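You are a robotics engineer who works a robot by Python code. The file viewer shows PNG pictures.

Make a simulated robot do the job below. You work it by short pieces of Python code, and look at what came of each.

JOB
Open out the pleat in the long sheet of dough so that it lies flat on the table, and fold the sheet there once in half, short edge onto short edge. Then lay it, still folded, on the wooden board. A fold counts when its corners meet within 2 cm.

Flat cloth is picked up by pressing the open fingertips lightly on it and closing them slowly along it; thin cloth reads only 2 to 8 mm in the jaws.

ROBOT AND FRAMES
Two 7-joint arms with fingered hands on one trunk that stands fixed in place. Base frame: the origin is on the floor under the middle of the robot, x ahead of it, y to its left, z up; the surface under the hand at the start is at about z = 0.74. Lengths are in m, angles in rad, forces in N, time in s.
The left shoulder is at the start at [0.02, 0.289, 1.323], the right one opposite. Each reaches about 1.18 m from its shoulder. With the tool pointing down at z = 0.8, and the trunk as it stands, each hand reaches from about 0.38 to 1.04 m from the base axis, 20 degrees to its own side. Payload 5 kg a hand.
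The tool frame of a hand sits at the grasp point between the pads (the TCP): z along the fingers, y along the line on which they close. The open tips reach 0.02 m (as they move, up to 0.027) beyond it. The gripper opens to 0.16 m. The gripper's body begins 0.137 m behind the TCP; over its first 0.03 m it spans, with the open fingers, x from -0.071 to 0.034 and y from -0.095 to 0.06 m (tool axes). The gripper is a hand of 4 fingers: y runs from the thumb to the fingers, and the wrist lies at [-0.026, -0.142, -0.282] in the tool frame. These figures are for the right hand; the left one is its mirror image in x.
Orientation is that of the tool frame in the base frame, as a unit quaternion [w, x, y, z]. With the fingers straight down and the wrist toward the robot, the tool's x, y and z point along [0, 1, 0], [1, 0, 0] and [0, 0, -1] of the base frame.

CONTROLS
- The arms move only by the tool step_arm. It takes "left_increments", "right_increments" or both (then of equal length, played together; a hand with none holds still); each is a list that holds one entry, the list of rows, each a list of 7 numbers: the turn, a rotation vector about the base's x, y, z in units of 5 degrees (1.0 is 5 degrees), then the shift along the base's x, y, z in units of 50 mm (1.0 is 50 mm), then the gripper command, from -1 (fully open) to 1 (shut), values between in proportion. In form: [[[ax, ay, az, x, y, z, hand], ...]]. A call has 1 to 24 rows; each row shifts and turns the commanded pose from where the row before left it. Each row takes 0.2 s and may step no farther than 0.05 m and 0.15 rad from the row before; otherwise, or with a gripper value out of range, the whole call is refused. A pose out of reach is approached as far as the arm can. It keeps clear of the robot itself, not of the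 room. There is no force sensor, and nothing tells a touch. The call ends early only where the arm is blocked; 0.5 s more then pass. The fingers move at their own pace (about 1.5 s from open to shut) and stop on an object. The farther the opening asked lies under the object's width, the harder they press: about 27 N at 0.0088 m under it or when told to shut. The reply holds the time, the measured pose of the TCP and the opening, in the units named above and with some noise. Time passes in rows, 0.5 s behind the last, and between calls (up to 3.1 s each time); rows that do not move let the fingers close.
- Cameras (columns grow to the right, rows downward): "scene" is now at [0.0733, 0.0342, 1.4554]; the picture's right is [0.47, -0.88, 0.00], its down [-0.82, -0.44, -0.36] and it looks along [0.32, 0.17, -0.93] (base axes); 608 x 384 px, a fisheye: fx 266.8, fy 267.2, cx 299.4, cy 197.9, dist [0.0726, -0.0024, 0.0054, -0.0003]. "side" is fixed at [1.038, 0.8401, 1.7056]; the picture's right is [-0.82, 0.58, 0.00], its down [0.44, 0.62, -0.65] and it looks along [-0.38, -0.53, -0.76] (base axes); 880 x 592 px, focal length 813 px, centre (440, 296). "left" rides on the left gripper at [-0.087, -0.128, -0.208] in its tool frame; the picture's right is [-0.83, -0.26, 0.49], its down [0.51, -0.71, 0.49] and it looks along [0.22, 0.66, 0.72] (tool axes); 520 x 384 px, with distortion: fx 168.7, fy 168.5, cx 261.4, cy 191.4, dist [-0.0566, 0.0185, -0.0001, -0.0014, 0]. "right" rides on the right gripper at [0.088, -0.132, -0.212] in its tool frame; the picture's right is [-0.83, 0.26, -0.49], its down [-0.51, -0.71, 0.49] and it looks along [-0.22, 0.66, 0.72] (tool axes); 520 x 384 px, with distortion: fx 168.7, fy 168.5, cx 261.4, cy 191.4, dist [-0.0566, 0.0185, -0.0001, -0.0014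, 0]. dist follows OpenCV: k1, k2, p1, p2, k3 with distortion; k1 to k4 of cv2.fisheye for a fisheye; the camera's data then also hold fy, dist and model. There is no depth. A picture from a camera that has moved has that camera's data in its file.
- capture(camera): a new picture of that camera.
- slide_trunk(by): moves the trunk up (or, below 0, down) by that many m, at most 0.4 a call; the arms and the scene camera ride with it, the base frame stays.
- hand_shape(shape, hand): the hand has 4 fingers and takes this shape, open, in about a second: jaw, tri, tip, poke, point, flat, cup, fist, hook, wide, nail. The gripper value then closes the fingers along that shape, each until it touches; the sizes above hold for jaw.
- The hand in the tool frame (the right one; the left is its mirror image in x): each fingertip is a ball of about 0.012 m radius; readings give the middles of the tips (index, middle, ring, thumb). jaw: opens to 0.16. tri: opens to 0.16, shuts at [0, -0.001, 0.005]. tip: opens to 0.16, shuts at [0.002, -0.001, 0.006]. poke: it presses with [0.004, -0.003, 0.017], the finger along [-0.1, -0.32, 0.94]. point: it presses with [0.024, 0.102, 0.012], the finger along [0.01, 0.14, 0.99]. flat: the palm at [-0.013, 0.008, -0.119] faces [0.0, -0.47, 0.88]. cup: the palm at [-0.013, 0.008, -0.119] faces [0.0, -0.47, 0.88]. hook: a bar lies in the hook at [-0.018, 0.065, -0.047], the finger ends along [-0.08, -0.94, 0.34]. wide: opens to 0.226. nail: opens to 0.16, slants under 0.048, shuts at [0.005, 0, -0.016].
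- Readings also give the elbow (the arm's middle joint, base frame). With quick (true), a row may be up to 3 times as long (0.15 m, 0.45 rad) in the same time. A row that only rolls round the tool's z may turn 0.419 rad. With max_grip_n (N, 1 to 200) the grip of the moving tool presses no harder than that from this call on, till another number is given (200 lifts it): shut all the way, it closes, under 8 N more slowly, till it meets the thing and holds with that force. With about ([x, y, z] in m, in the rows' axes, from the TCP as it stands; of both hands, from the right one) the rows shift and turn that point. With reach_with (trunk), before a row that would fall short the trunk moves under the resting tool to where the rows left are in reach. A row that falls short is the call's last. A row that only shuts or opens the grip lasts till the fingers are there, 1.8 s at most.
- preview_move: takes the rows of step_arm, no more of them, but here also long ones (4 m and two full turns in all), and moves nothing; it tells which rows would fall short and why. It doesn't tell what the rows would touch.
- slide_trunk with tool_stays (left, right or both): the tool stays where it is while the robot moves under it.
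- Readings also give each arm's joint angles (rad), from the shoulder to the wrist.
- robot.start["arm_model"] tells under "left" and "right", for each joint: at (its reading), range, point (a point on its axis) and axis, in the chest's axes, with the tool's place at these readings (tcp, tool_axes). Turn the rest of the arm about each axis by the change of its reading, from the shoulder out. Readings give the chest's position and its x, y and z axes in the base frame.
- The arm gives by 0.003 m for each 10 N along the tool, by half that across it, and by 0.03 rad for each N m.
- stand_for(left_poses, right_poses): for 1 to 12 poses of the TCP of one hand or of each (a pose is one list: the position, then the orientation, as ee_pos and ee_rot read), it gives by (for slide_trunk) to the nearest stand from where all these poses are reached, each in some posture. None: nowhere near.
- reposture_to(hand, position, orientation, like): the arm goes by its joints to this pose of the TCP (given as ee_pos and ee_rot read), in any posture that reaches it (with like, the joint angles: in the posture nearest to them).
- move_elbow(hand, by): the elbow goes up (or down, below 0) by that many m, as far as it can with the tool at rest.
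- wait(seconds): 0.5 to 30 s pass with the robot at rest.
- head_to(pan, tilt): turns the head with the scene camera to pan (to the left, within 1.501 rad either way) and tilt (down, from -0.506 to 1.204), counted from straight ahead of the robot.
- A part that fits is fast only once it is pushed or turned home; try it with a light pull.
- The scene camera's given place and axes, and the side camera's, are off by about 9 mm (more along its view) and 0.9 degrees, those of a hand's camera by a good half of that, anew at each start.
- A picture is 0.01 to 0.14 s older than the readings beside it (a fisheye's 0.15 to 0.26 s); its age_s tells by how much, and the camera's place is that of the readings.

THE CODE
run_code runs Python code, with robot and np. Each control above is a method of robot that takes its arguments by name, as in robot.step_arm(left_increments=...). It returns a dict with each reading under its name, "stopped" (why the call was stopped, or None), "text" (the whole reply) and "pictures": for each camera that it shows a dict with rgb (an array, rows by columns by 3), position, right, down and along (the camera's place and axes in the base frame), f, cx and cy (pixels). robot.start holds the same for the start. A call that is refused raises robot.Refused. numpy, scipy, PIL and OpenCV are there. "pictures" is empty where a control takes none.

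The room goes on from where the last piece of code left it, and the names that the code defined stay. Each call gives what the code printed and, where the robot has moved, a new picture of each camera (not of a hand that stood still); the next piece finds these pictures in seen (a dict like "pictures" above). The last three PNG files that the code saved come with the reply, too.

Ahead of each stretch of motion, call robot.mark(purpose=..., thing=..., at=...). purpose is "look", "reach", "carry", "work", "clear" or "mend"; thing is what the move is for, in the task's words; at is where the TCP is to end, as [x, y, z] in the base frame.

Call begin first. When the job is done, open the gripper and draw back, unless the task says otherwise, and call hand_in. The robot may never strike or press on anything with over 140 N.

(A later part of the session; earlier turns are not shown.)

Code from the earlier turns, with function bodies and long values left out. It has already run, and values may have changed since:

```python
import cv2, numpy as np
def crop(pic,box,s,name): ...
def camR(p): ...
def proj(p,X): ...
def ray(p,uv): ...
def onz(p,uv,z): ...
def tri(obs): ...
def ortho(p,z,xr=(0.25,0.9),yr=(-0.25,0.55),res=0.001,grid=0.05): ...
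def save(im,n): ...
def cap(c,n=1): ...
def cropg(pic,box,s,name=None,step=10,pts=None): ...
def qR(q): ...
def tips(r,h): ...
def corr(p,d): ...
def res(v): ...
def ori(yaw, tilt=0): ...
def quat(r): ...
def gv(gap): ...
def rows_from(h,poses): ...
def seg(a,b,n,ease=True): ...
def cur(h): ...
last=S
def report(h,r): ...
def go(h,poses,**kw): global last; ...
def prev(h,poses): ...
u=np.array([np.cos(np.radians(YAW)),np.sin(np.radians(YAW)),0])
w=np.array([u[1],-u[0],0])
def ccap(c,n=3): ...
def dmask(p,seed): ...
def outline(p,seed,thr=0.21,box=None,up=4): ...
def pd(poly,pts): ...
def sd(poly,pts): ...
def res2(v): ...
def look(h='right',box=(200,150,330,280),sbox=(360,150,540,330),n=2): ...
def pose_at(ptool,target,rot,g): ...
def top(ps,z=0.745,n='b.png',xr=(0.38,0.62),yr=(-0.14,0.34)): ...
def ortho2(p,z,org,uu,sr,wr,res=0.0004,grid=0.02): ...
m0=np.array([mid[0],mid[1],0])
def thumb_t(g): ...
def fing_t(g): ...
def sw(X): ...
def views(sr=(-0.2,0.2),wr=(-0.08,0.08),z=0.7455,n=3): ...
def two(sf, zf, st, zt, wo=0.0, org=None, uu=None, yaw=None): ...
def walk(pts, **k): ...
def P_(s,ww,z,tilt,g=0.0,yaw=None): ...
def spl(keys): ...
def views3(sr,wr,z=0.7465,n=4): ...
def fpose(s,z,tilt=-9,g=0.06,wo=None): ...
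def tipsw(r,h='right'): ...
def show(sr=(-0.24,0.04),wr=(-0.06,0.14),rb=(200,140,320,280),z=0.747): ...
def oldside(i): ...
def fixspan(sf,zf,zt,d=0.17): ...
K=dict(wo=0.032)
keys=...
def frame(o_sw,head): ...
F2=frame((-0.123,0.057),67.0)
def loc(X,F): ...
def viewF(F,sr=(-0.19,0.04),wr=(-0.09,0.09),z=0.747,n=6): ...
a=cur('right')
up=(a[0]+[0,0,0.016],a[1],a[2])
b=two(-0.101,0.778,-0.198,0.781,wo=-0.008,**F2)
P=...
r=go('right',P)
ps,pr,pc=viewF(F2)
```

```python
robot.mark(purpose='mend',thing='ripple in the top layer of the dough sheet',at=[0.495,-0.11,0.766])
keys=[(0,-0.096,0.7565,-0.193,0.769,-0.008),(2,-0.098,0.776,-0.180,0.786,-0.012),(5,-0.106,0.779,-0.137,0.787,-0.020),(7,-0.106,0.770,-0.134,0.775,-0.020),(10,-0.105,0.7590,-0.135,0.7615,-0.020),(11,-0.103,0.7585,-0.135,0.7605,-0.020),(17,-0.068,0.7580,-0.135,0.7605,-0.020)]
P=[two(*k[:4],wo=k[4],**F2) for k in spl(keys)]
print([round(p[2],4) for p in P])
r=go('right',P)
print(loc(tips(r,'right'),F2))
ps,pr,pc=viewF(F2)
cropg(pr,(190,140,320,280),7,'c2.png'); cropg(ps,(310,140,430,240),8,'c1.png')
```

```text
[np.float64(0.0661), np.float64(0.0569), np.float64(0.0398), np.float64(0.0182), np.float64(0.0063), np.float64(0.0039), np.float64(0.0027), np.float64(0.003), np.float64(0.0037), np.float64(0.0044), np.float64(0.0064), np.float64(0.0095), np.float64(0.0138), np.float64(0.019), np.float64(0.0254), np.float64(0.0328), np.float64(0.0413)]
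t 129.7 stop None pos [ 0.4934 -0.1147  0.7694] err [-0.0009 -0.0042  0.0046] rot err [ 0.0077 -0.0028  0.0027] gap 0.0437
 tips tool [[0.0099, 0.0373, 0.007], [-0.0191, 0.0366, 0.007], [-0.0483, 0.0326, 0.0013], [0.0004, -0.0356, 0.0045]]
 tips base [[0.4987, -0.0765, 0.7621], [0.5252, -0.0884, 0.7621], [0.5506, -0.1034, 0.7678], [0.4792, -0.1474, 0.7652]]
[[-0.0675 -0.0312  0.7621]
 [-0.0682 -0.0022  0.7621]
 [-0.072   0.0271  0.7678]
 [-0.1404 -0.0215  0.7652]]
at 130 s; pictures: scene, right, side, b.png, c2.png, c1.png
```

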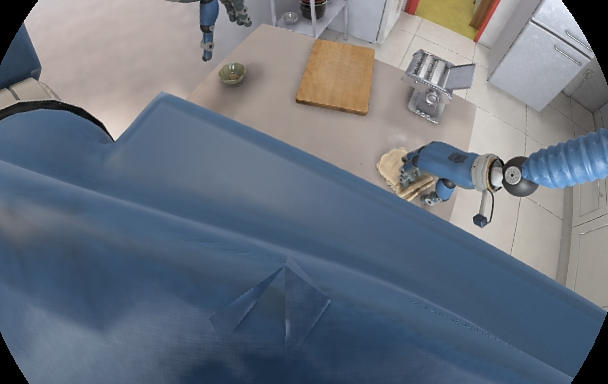

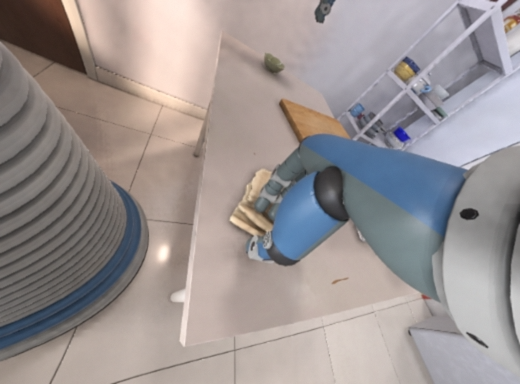

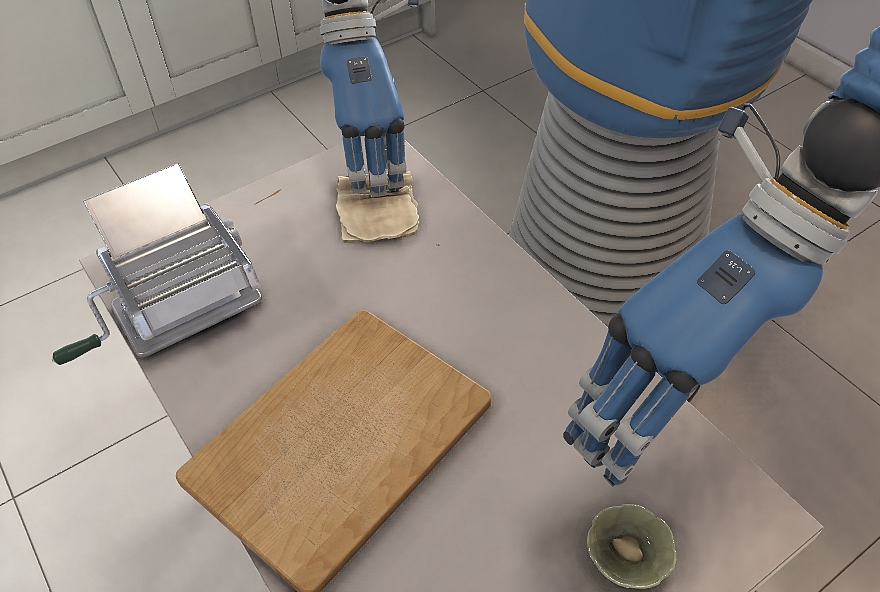

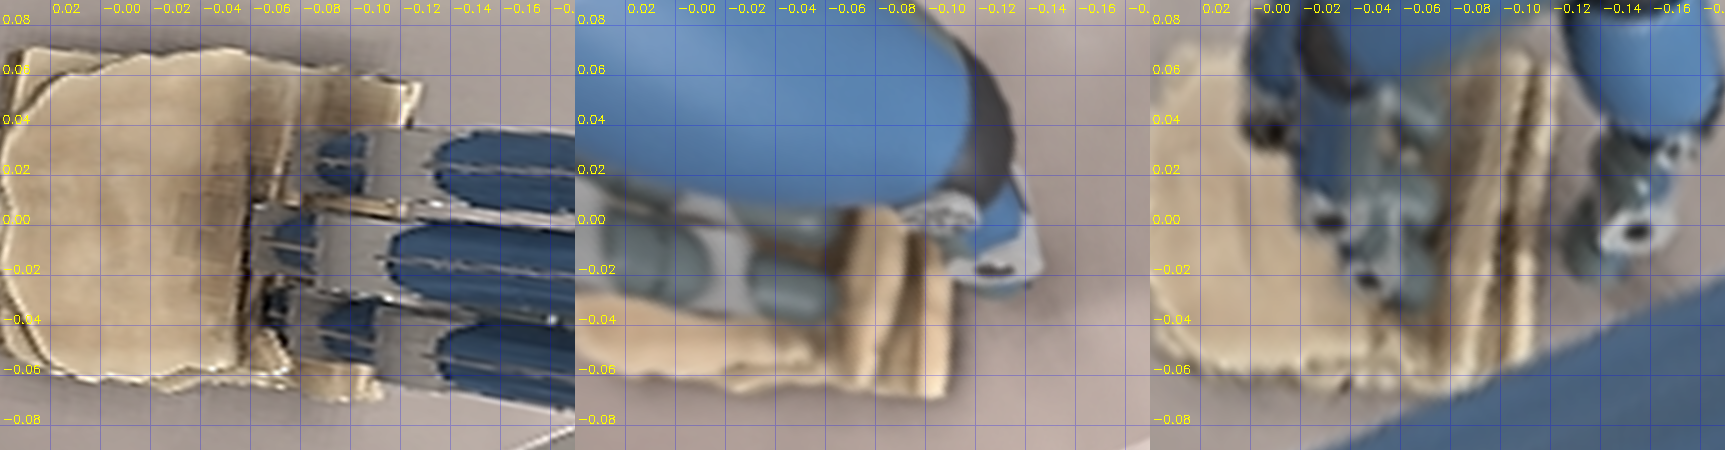

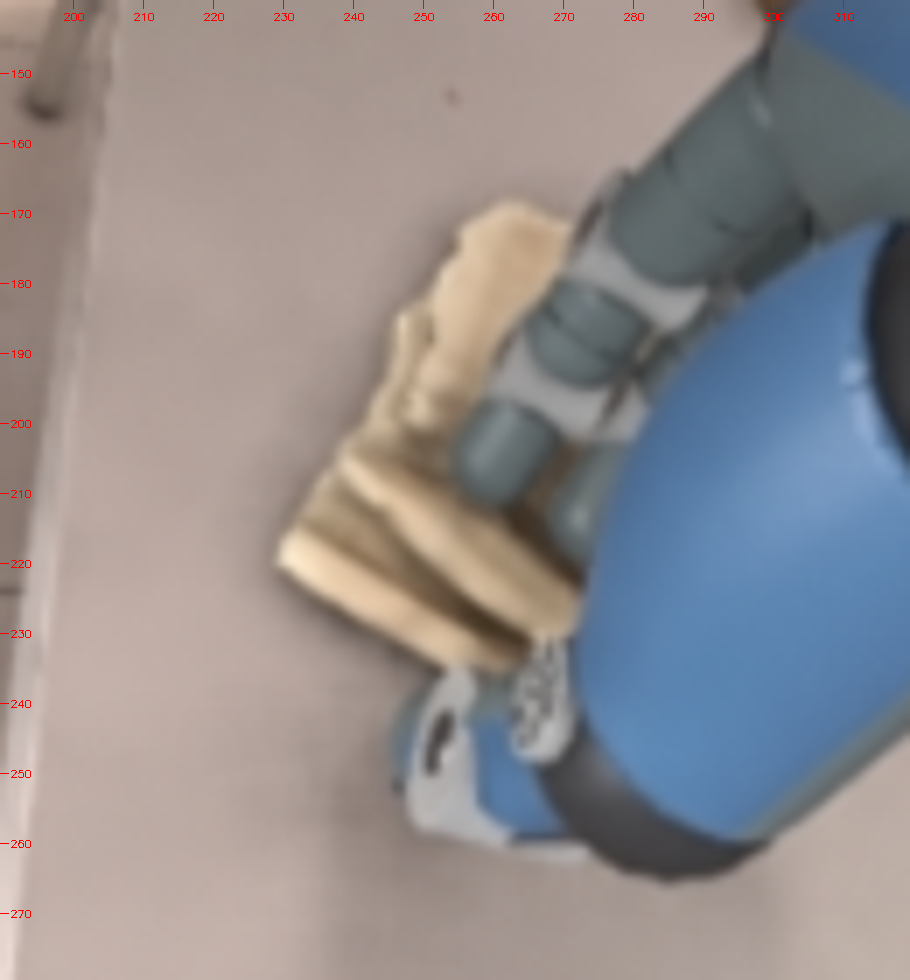

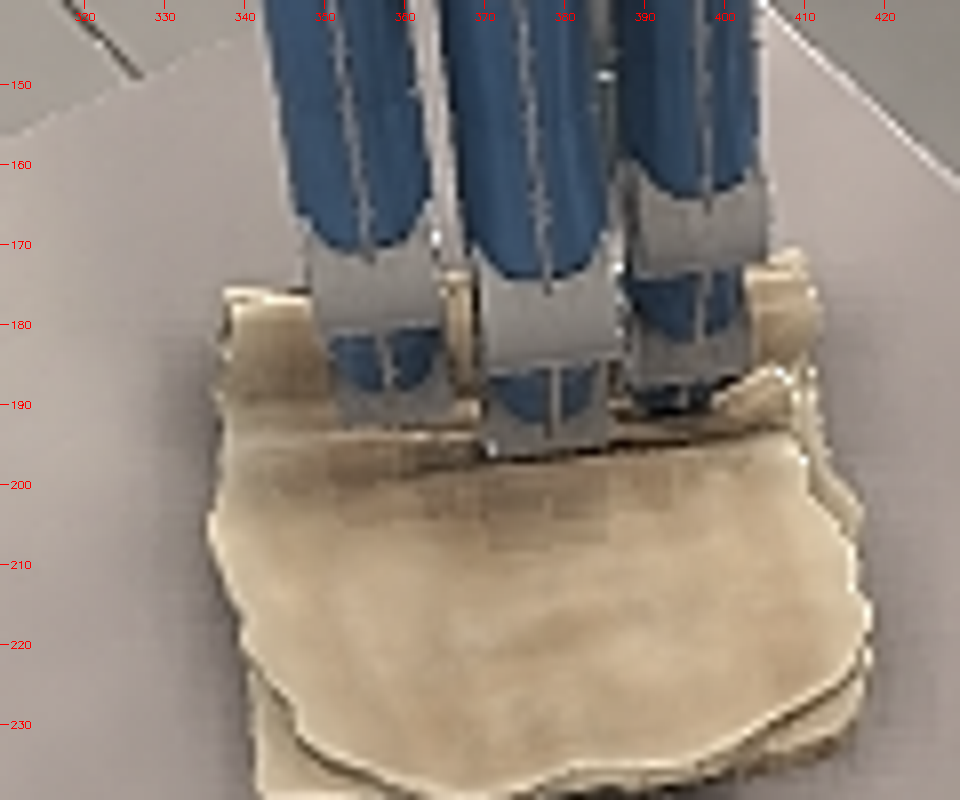

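```python
ps=ccap('side',6); pr=ccap('right',6); pc=ccap('scene',6)
FE=dict(org=np.array([0.53,-0.247,0]),uu=np.array([0,1.0,0]),yaw=90.0)
save(np.hstack([ortho2(p,0.7415,FE['org'],FE['uu'],sr=(-0.05,0.28),wr=(-0.15,0.15),res=0.0005) for p in (ps,pr,pc)]),'b.png')
for hd in (90,80,72):
    F=dict(org=FE['org'],uu=np.array([np.cos(np.radians(hd)),np.sin(np.radians(hd)),0]),yaw=hd)
    p=two(0.0,0.760,-0.025,0.740,**F)
    print(hd,robot.stand_for(right_poses=[[*p[0],*np.roll(p[1].as_quat(),1)]])['text'][:300])
```

```text
90 by: -0.1
80 by: -0.1
72 by: 0.0
at 130 s; pictures: scene, side, b.png
```

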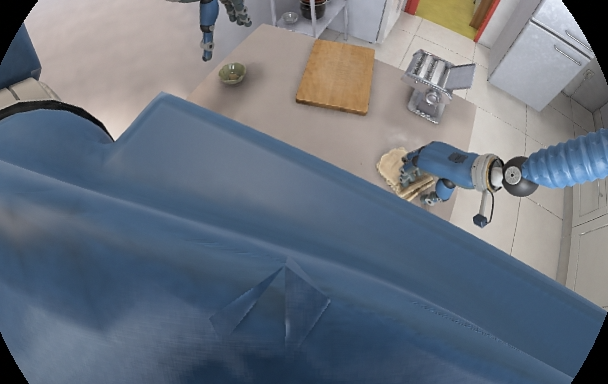

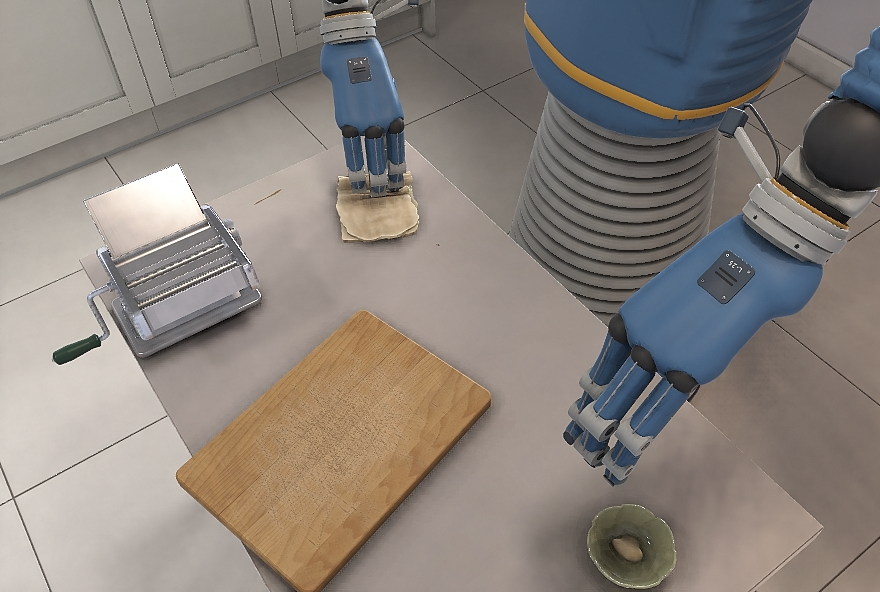

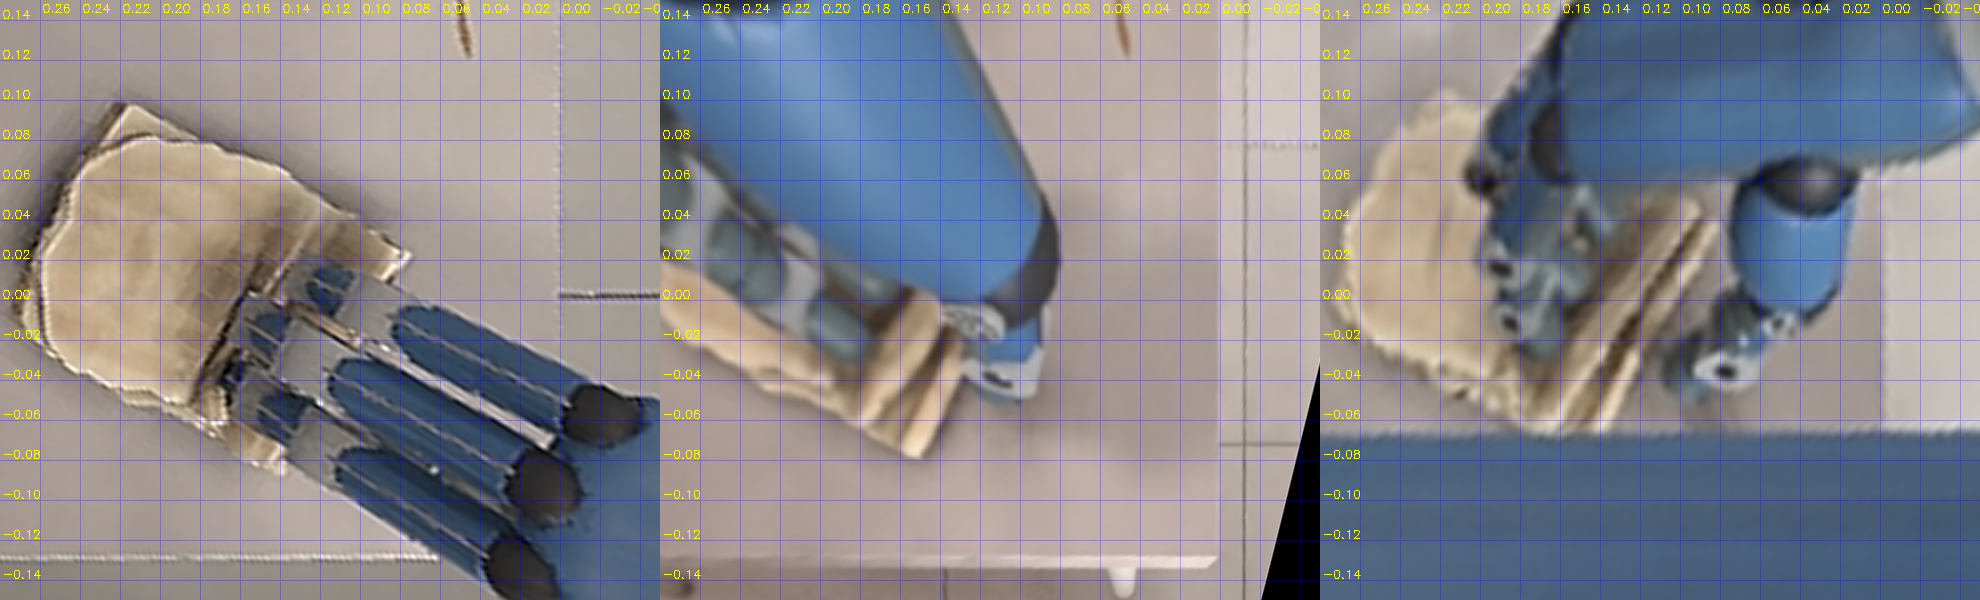

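```python
def FH(org,hd): return dict(org=np.array([org[0],org[1],0.0]),uu=np.array([np.cos(np.radians(hd)),np.sin(np.radians(hd)),0]),yaw=hd)
def tiltpose(F,sf,zf,tilt,span,wo=-0.002):
    return two(sf,zf,sf-span*np.cos(np.radians(tilt)),zf-span*np.sin(np.radians(tilt)),wo=wo,**F)
for hd in (68,75,82):
  for tl in (30,38,46):
    F=FH((0.51,-0.247),hd)
    P=seg(cur('right'),tiltpose(F,0.05,0.760,tl,0.075),8)+[tiltpose(F,0.0,0.760,tl,0.033)]
    t=robot.preview_move(right_increments=[rows_from('right',P)])['text']
    print(hd,tl,t[:200])
print(last['right_joints'] if 'right_joints' in last else [k for k in last])
print([(j['range']) for j in robot.start['arm_model']['right']['joints']] if 'joints' in robot.start['arm_model']['right'] else robot.start['arm_model']['right'])
```

```text
68 30 every row is in reach
right fingertips at the last pose, as now bent (base frame): [[0.502, -0.228, 0.773], [0.529, -0.238, 0.773], [0.554, -0.255, 0.776], [0.489, -0.289, 0.736]]
68 38 every row is in reach
right fingertips at the last pose, as now bent (base frame): [[0.502, -0.229, 0.776], [0.529, -0.24, 0.776], [0.553, -0.257, 0.777], [0.49, -0.285, 0.73]]
68 46 every row is in reach
right fingertips at the last pose, as now bent (base frame): [[0.501, -0.231, 0.778], [0.528, -0.242, 0.778], [0.552, -0.259, 0.779], [0.492, -0.28, 0.725]]
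75 30 every row is in reach
right fingertips at the last pose, as now bent (base frame): [[0.5, -0.229, 0.773], [0.528, -0.236, 0.773], [0.554, -0.25, 0.776], [0.494, -0.291, 0.736]]
75 38 every row is in reach
right fingertips at the last pose, as now bent (base frame): [[0.499, -0.23, 0.776], [0.527, -0.238, 0.776], [0.554, -0.252, 0.777], [0.495, -0.287, 0.73]]
75 46 every row is in reach
right fingertips at the last pose, as now bent (base frame): [[0.499, -0.232, 0.778], [0.527, -0.24, 0.778], [0.553, -0.254, 0.779], [0.496, -0.282, 0.725]]
82 30 every row is in reach
right fingertips at the last pose, as now bent (base frame): [[0.497, -0.23, 0.773], [0.526, -0.234, 0.773], [0.554, -0.244, 0.776], [0.499, -0.292, 0.736]]
82 38 every row is in reach
right fingertips at the last pose, as now bent (base frame): [[0.497, -0.232, 0.776], [0.526, -0.236, 0.776], [0.554, -0.246, 0.777], [0.499, -0.288, 0.73]]
82 46 every row is in reach
right fingertips at the last pose, as now bent (base frame): [[0.497, -0.234, 0.778], [0.526, -0.238, 0.778], [0.553, -0.249, 0.779], [0.5, -0.284, 0.725]]
['stopped', 'text', 'clock', 'left_ee_pos', 'left_ee_rot', 'left_finger_gap', 'left_shape', 'left_fingertips', 'left_joint angles', 'left_elbow', 'right_ee_pos', 'right_ee_rot', 'right_finger_gap', 'right_shape', 'right_fingertips', 'right_joint angles', 'right_elbow', "right joints allow a turn about the tool's z of", 'trunk travel left (down, up)', 'chest position', 'chest axes', 'head pan, tilt', 'pictures']
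{'at': [2.53596, -0.33249, 0.17506, 1.9059, 1.01421, 0.0761, -0.64298], 'range': [[-1.15192, 2.96706], [-0.40143, 2.56563], [-2.56563, 2.56563], [0.03491, 2.51327], [-2.86234, 2.86234], [-2.00713, 2.00713], [-3.00197, 3.00197]], 'point': [[0.011, -0.213, 0.0002], [0.011, -0.2939, 0.0], [0.0825, -0.2504, 0.1048], [0.2764, -0.1433, 0.3288], [0.3771, -0.1241, 0.2385], [0.535, -0.1098, 0.0069], [0.5686, -0.1095, -0.0366]], 'axis': [[0.0, -1.0, -0.0036], [0.8259, 0.0021, -0.5638], [0.5329, 0.3236, 0.7819], [-0.3251, 0.9314, -0.1639], [0.5625, 0.0511, -0.8252], [-0.4737, -0.7981, -0.3723], [0.6124, 0.0053, -0.7905]], 'slides': [False, False, False, False, False, False, False], 'tcp': [0.6811, -0.0815, -0.273], 'tool_axes': [[-0.0004, 1.0, 0.0064], [0.9999, 0.0003, 0.0134], [0.0134, 0.0064, -0.9999]]}
at 130 s; pictures: scene, side
```

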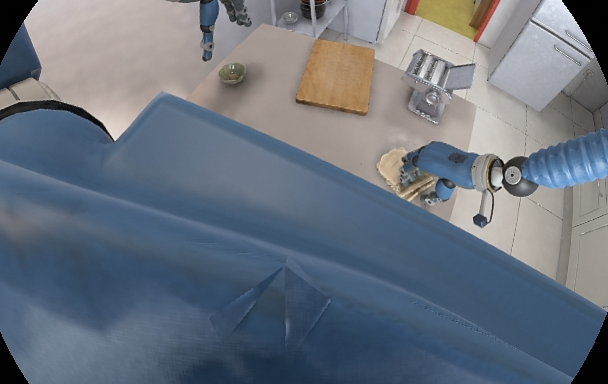

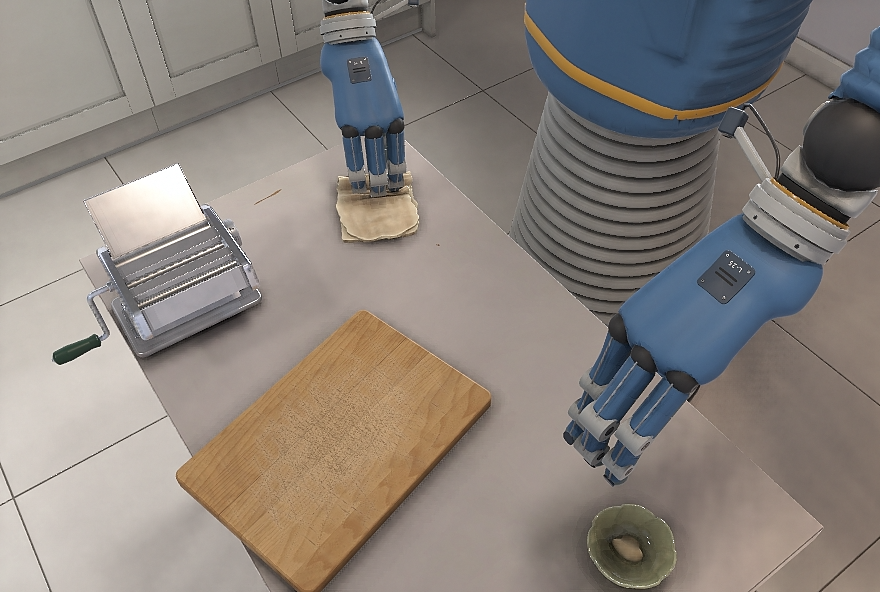

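```python
robot.mark(purpose='reach',thing='fold of the dough sheet',at=[0.515,-0.238,0.743])
FA=FH((0.5265,-0.0925),63.3); F3=FH((0.515,-0.247),82.0)
print(loc(tips(last,'right'),FA))
a=cur('right')
up=(a[0]+[0,0,0.013],a[1],a[2])
b=two(0.0,0.771,-0.076,0.776,wo=-0.002,**FA)
P=seg(a,up,2,False)+seg(up,b,2,False)+walk([(0,(0.0,0.771,-0.076,0.776)),(3,(0.0,0.7570,-0.080,0.765))],wo=-0.002,**FA)
# drag while turning
p0=FA['org']; p1=F3['org']+F3['uu']*0.064
for i in range(1,9):
    t=i/8; t=0.5*t+0.5*(3*t*t-2*t**3)
    P.append(two(0.0,0.7570,-0.080-0.006*t,0.765-0.003*t,wo=-0.002,**FH(p0*(1-t)+p1*t,63.3+(82-63.3)*t)))
P+=walk([(0,(0.064,0.7570,-0.022,0.762)),(3,(0.053,0.7570,-0.027,0.738)),(3,(0.042,0.7570,-0.027,0.720))],wo=-0.002,**F3)
print(len(P),[round(p[2],3) for p in P])
prev('right',P)
r=go('right',P)
print(loc(tips(r,'right'),F3))
ps,pr,pc=viewF(F3,sr=(-0.06,0.18),wr=(-0.10,0.10))
cropg(pr,(180,130,320,290),6,'c2.png'); cropg(ps,(290,110,410,220),8,'c1.png')
```

```text
[[ 0.0018 -0.032   0.7621]
 [ 0.003  -0.003   0.7621]
 [ 0.0011  0.0264  0.7678]
 [-0.0703 -0.0176  0.7652]]
21 [np.float64(0.041), np.float64(0.041), np.float64(0.046), np.float64(0.05), np.float64(0.052), np.float64(0.053), np.float64(0.055), np.float64(0.055), np.float64(0.056), np.float64(0.057), np.float64(0.058), np.float64(0.058), np.float64(0.059), np.float64(0.06), np.float64(0.06), np.float64(0.058), np.float64(0.057), np.float64(0.057), np.float64(0.055), np.float64(0.053), np.float64(0.053)]
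every row is in reach
right fingertips at the last pose, as now bent (base frame): [[0.506, -0.207, 0.758], [0.534, -0.211, 0.758], [0.562, -0.222, 0.761], [0.507, -0.272, 0.724]]
t 134.6 stop None pos [ 0.511  -0.2439  0.7472] err [-0.0008 -0.0029  0.0034] rot err [0.005  0.0049 0.0086] gap 0.0529
 tips tool [[0.011, 0.0403, 0.0065], [-0.0192, 0.0393, 0.006], [-0.0485, 0.039, 0.0006], [-0.0001, -0.0411, 0.0053]]
 tips base [[0.5052, -0.2045, 0.7614], [0.535, -0.2096, 0.7612], [0.5637, -0.2163, 0.7656], [0.5066, -0.2768, 0.7224]]
[[ 0.0407 -0.0156  0.7614]
 [ 0.0398  0.0146  0.7612]
 [ 0.0372  0.0439  0.7656]
 [-0.0307 -0.0041  0.7224]]
at 135 s; pictures: scene, right, side, b.png, c2.png, c1.png
```

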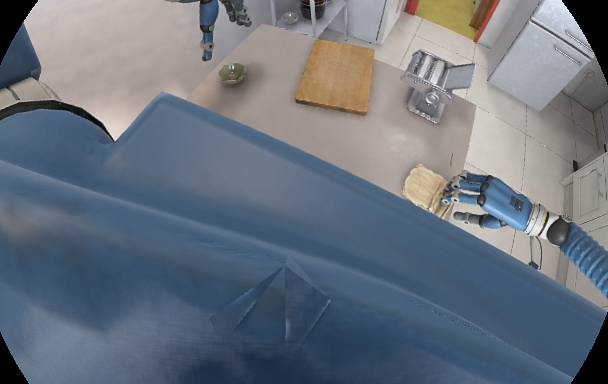

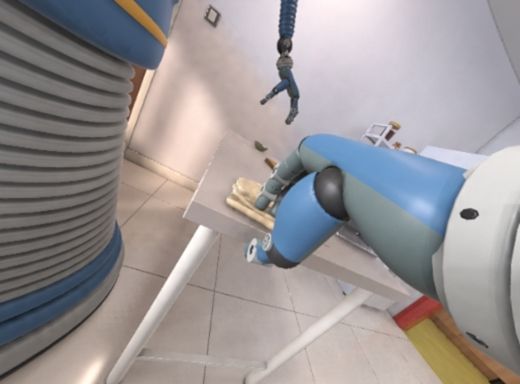

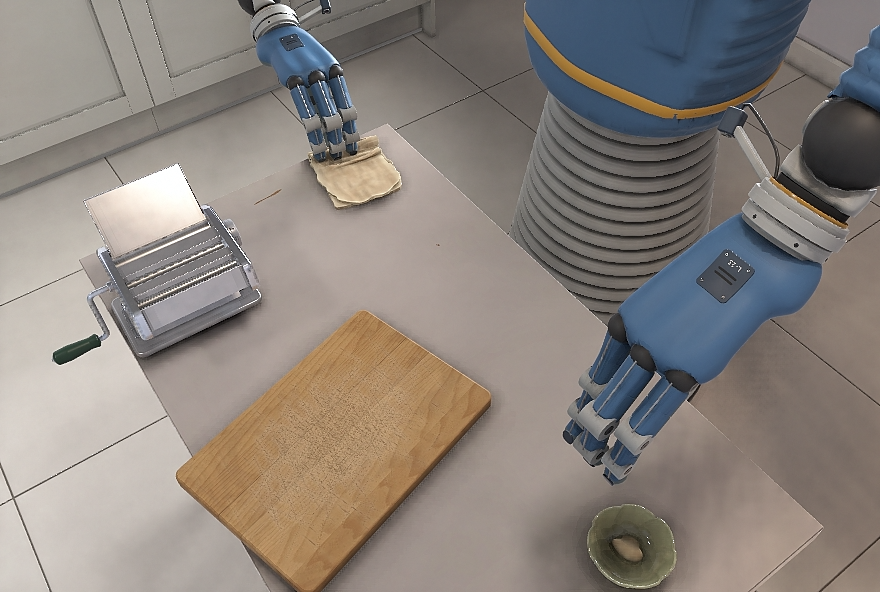

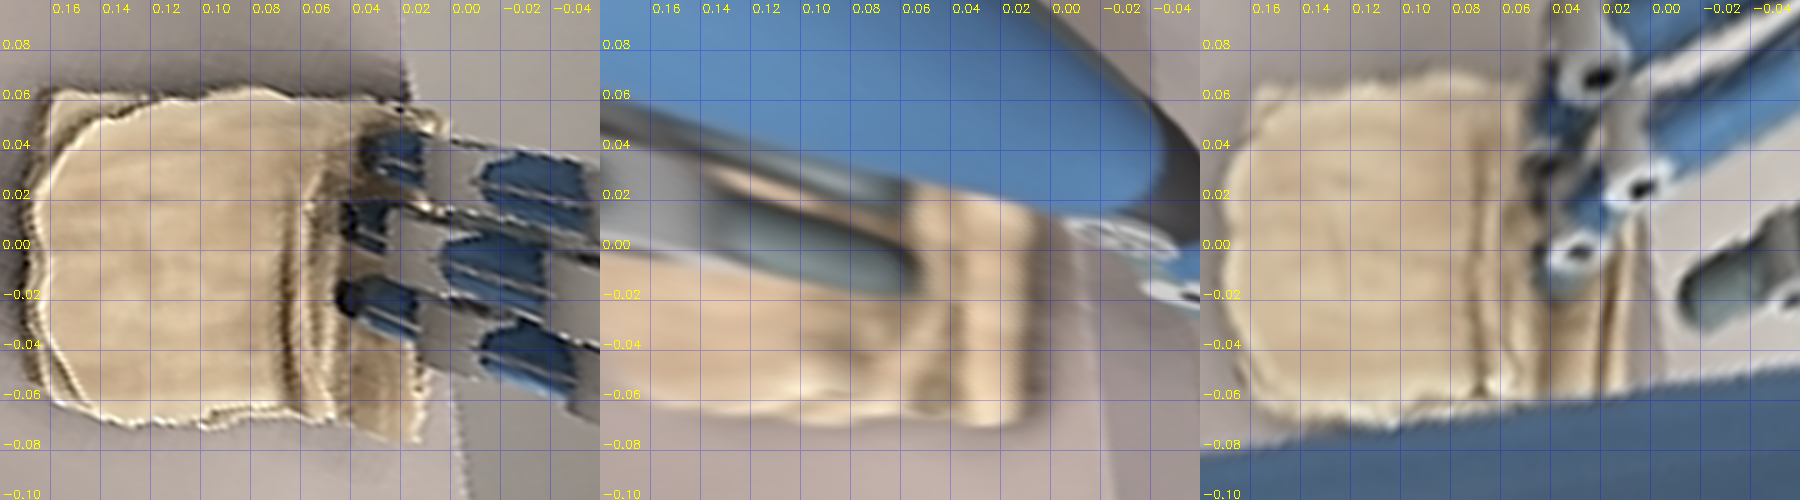

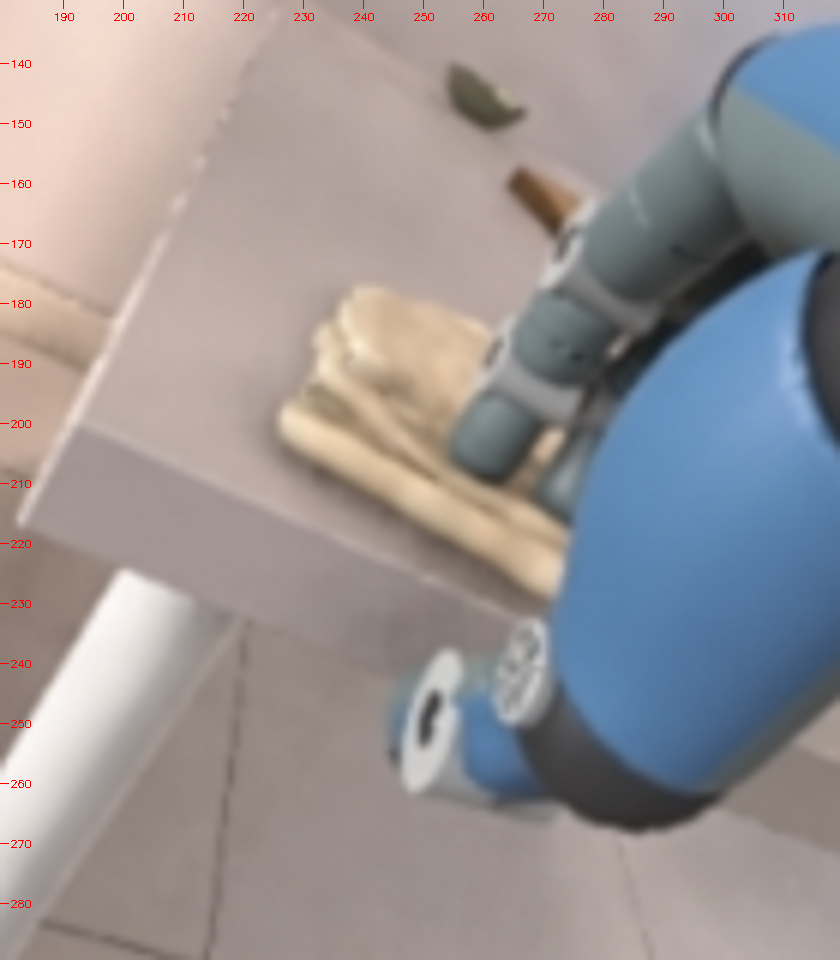

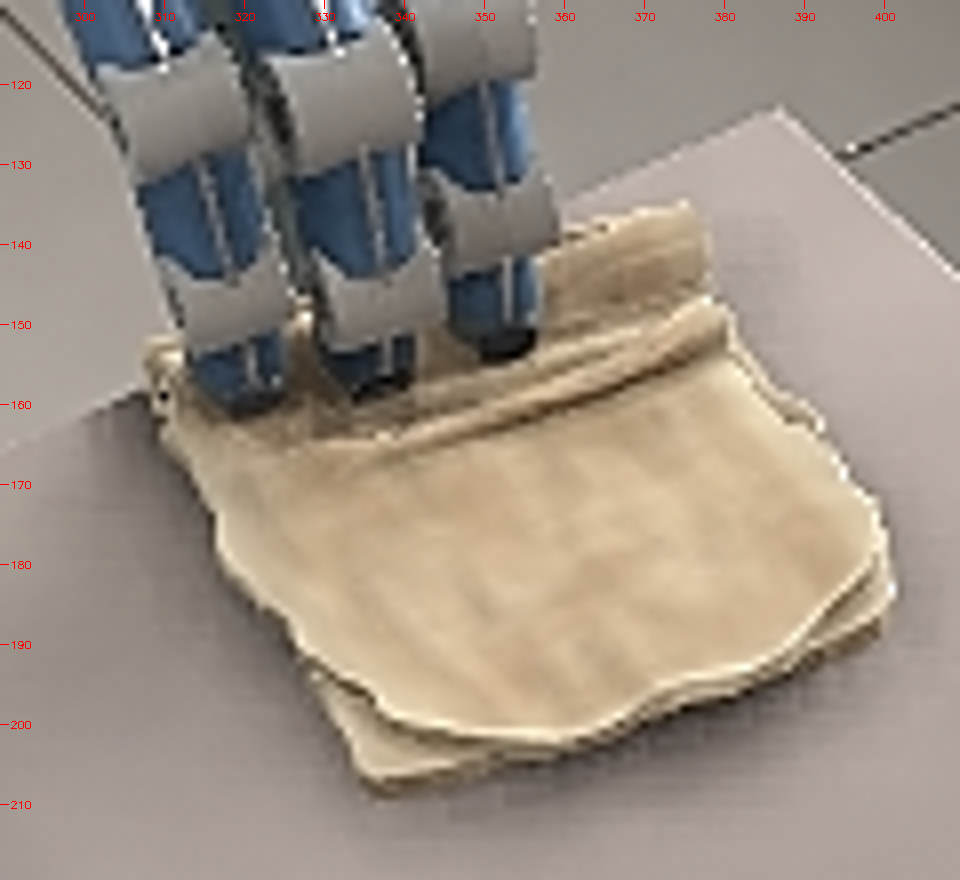

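```python
robot.mark(purpose='reach',thing='fold of the dough sheet',at=[0.513,-0.262,0.747])
keys=[(0,0.042,0.7570,-0.027,0.720),(2,0.045,0.768,-0.024,0.727),(3,0.052,0.768,-0.020,0.725),(5,0.055,0.7570,-0.020,0.716),(6,0.053,0.7565,-0.022,0.715),(10,0.022,0.7565,-0.027,0.719),(13,0.004,0.7565,-0.028,0.726)]
P=[two(*k,wo=-0.002,**F3) for k in spl(keys)]
print([round(p[2],3) for p in P])
r=go('right',P)
print(loc(tips(r,'right'),F3))
ps,pr,pc=viewF(F3,sr=(-0.08,0.16),wr=(-0.10,0.10))
cropg(pr,(180,130,320,290),6,'c2.png'); cropg(ps,(280,100,400,210),8,'c1.png')
```

```text
[np.float64(0.054), np.float64(0.055), np.float64(0.058), np.float64(0.06), np.float64(0.06), np.float64(0.06), np.float64(0.057), np.float64(0.05), np.float64(0.043), np.float64(0.036), np.float64(0.03), np.float64(0.024), np.float64(0.019)]
t 137.8 stop None pos [ 0.5089 -0.2647  0.7477] err [ 0.     -0.003   0.0019] rot err [0.006  0.0011 0.0014] gap 0.0206
 tips tool [[0.0113, 0.0201, 0.0056], [-0.0189, 0.0216, 0.0064], [-0.0487, 0.0179, 0.0015], [0.0, -0.0159, 0.0024]]
 tips base [[0.5002, -0.2453, 0.7582], [0.5303, -0.2478, 0.7587], [0.559, -0.258, 0.7594], [0.5076, -0.274, 0.7346]]
[[-0.0004 -0.0149  0.7582]
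 [ 0.0013  0.0153  0.7587]
 [-0.0047  0.0451  0.7594]
 [-0.0277 -0.0036  0.7346]]
at 138 s; pictures: scene, right, side, b.png, c2.png, c1.png
```

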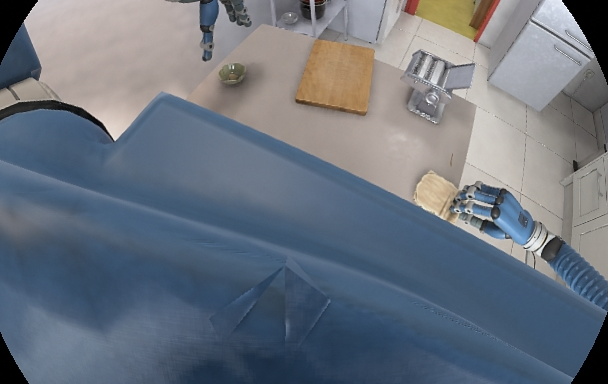

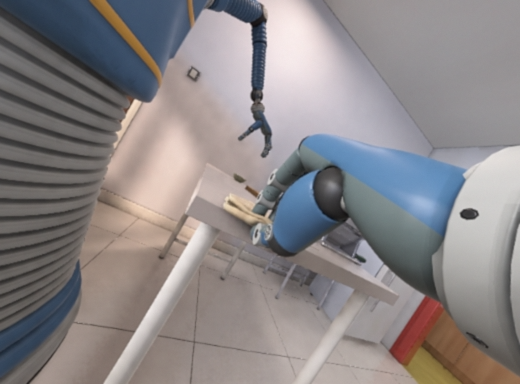

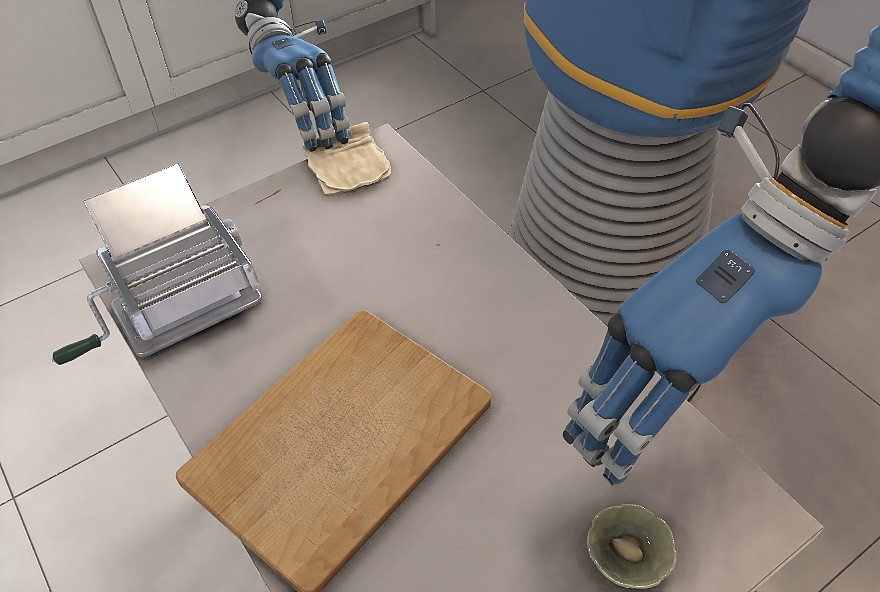

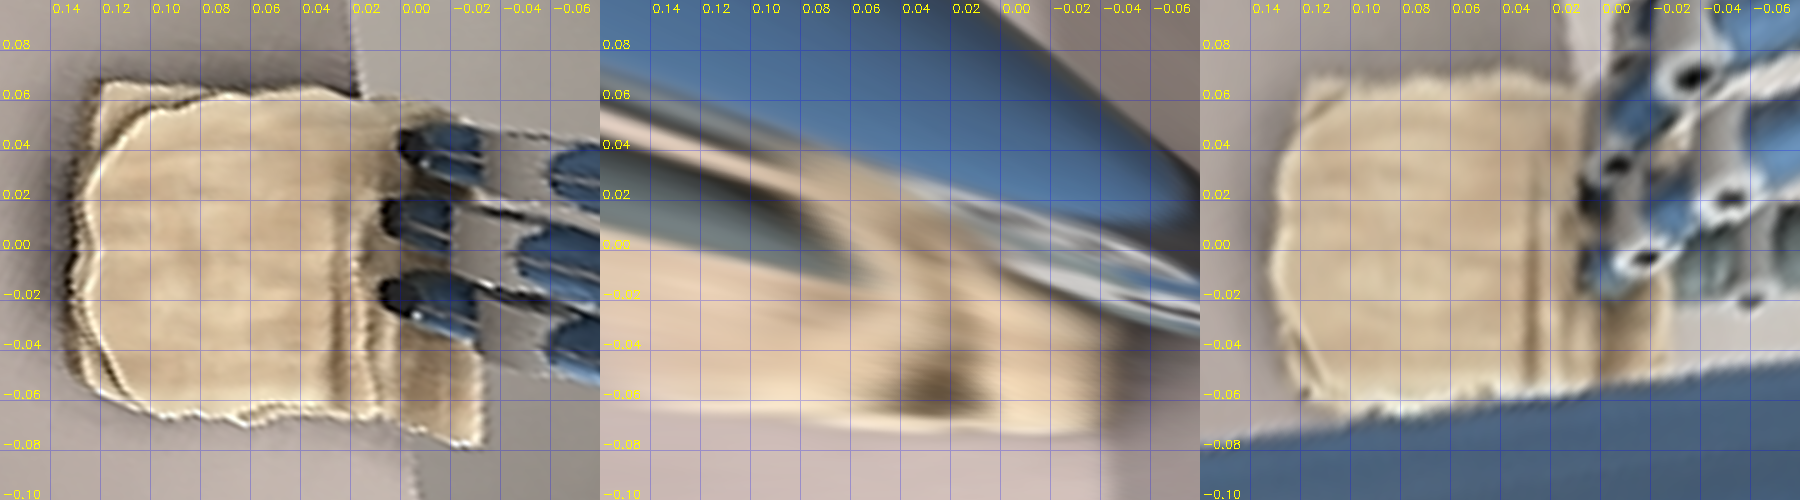

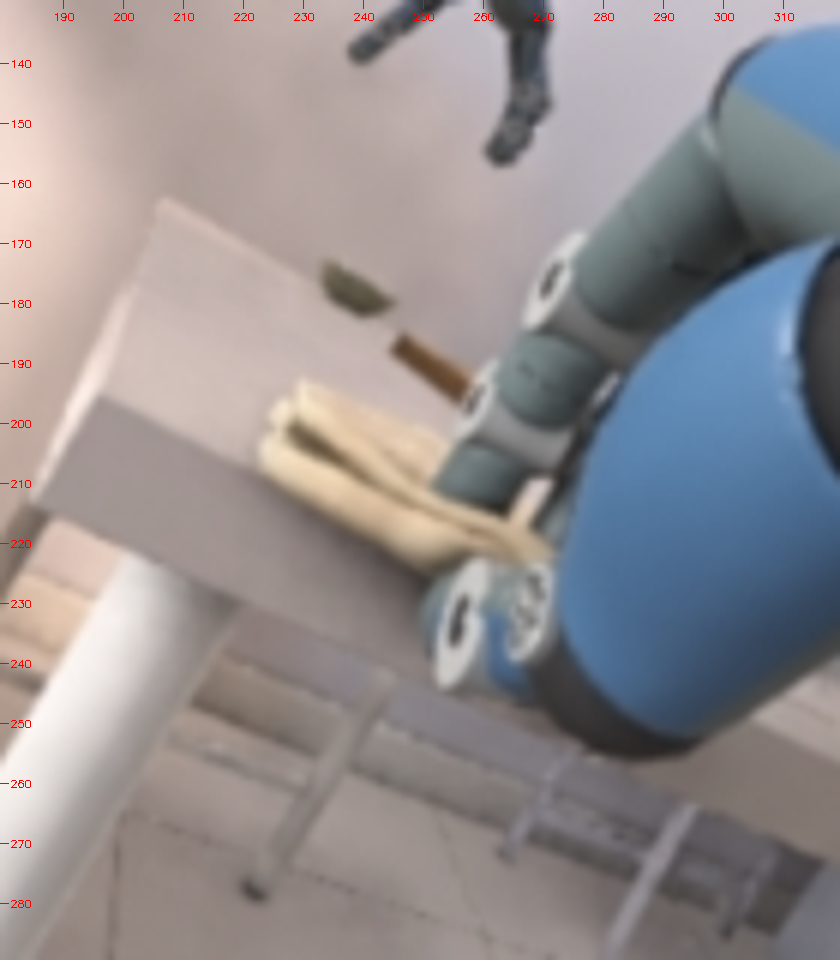

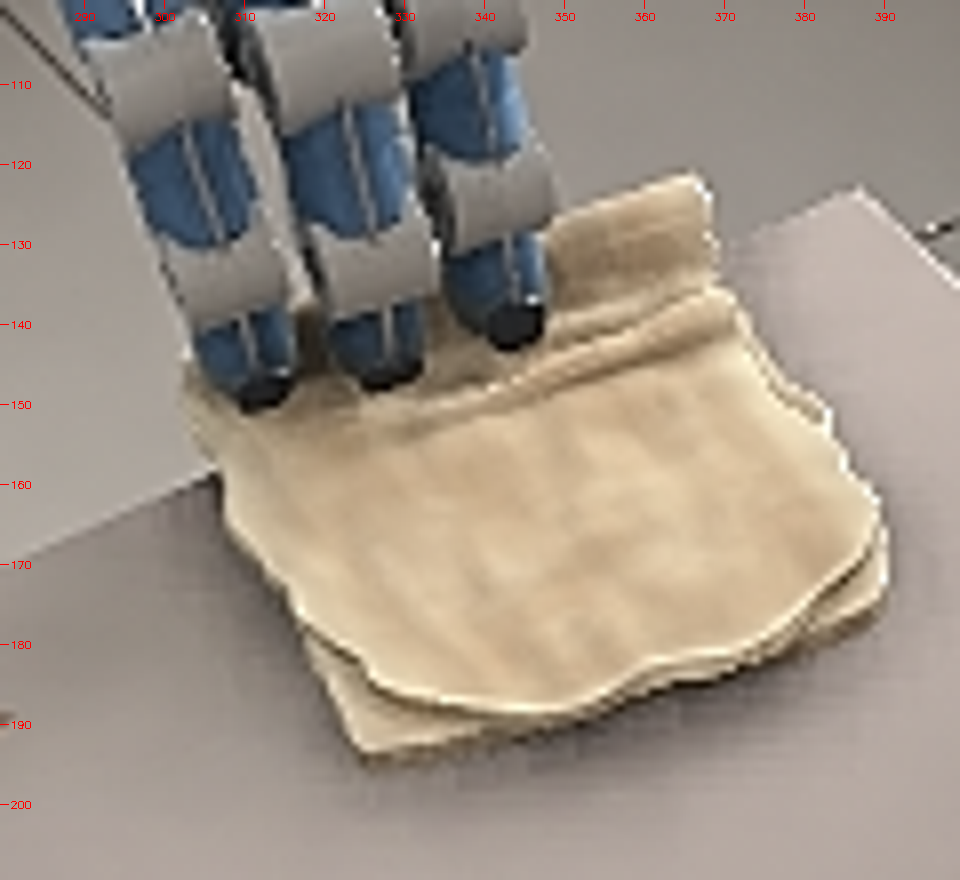

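```python
robot.mark(purpose='reach',thing='fold of the dough sheet',at=[0.512,-0.262,0.746])
keys=[(0,0.004,0.7565,-0.028,0.726),(2,0.004,0.769,-0.037,0.723),(4,0.010,0.781,-0.041,0.725),(6,0.024,0.778,-0.031,0.722),(9,0.025,0.7560,-0.021,0.718),(10,0.024,0.7555,-0.021,0.718),(15,0.004,0.7555,-0.022,0.723)]
P=[two(*k,wo=-0.002,**F3) for k in spl(keys)]
print([round(p[2],3) for p in P])
t=prev('right',P)
if 'every row' in t['text']:
    r=go('right',P)
    print(loc(tips(r,'right'),F3))
    ps,pr,pc=viewF(F3,sr=(-0.08,0.16),wr=(-0.10,0.10))
    cropg(pr,(180,150,320,290),7,'c2.png'); cropg(ps,(280,100,400,210),8,'c1.png')
```

```text
[np.float64(0.028), np.float64(0.036), np.float64(0.044), np.float64(0.05), np.float64(0.053), np.float64(0.053), np.float64(0.047), np.float64(0.038), np.float64(0.034), np.float64(0.033), np.float64(0.031), np.float64(0.029), np.float64(0.025), np.float64(0.021), np.float64(0.016)]
every row is in reach
right fingertips at the last pose, as now bent (base frame): [[0.499, -0.245, 0.758], [0.529, -0.248, 0.759], [0.558, -0.258, 0.759], [0.507, -0.269, 0.733]]
t 141.7 stop None pos [ 0.5078 -0.2632  0.7471] err [-0.0014 -0.0039  0.0038] rot err [ 0.0082 -0.0022  0.    ] gap 0.0188
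 tips tool [[0.0113, 0.0201, 0.0056], [-0.0192, 0.0206, 0.0049], [-0.0489, 0.0169, 0.0015], [0.001, -0.015, 0.0026]]
 tips base [[0.4989, -0.2454, 0.76], [0.529, -0.2499, 0.7608], [0.5578, -0.2589, 0.7599], [0.5059, -0.2698, 0.7335]]
[[-0.0006 -0.0162  0.76  ]
 [-0.0009  0.0143  0.7608]
 [-0.0058  0.044   0.7599]
 [-0.0238 -0.0059  0.7335]]
at 142 s; pictures: scene, right, side, b.png, c2.png, c1.png
```

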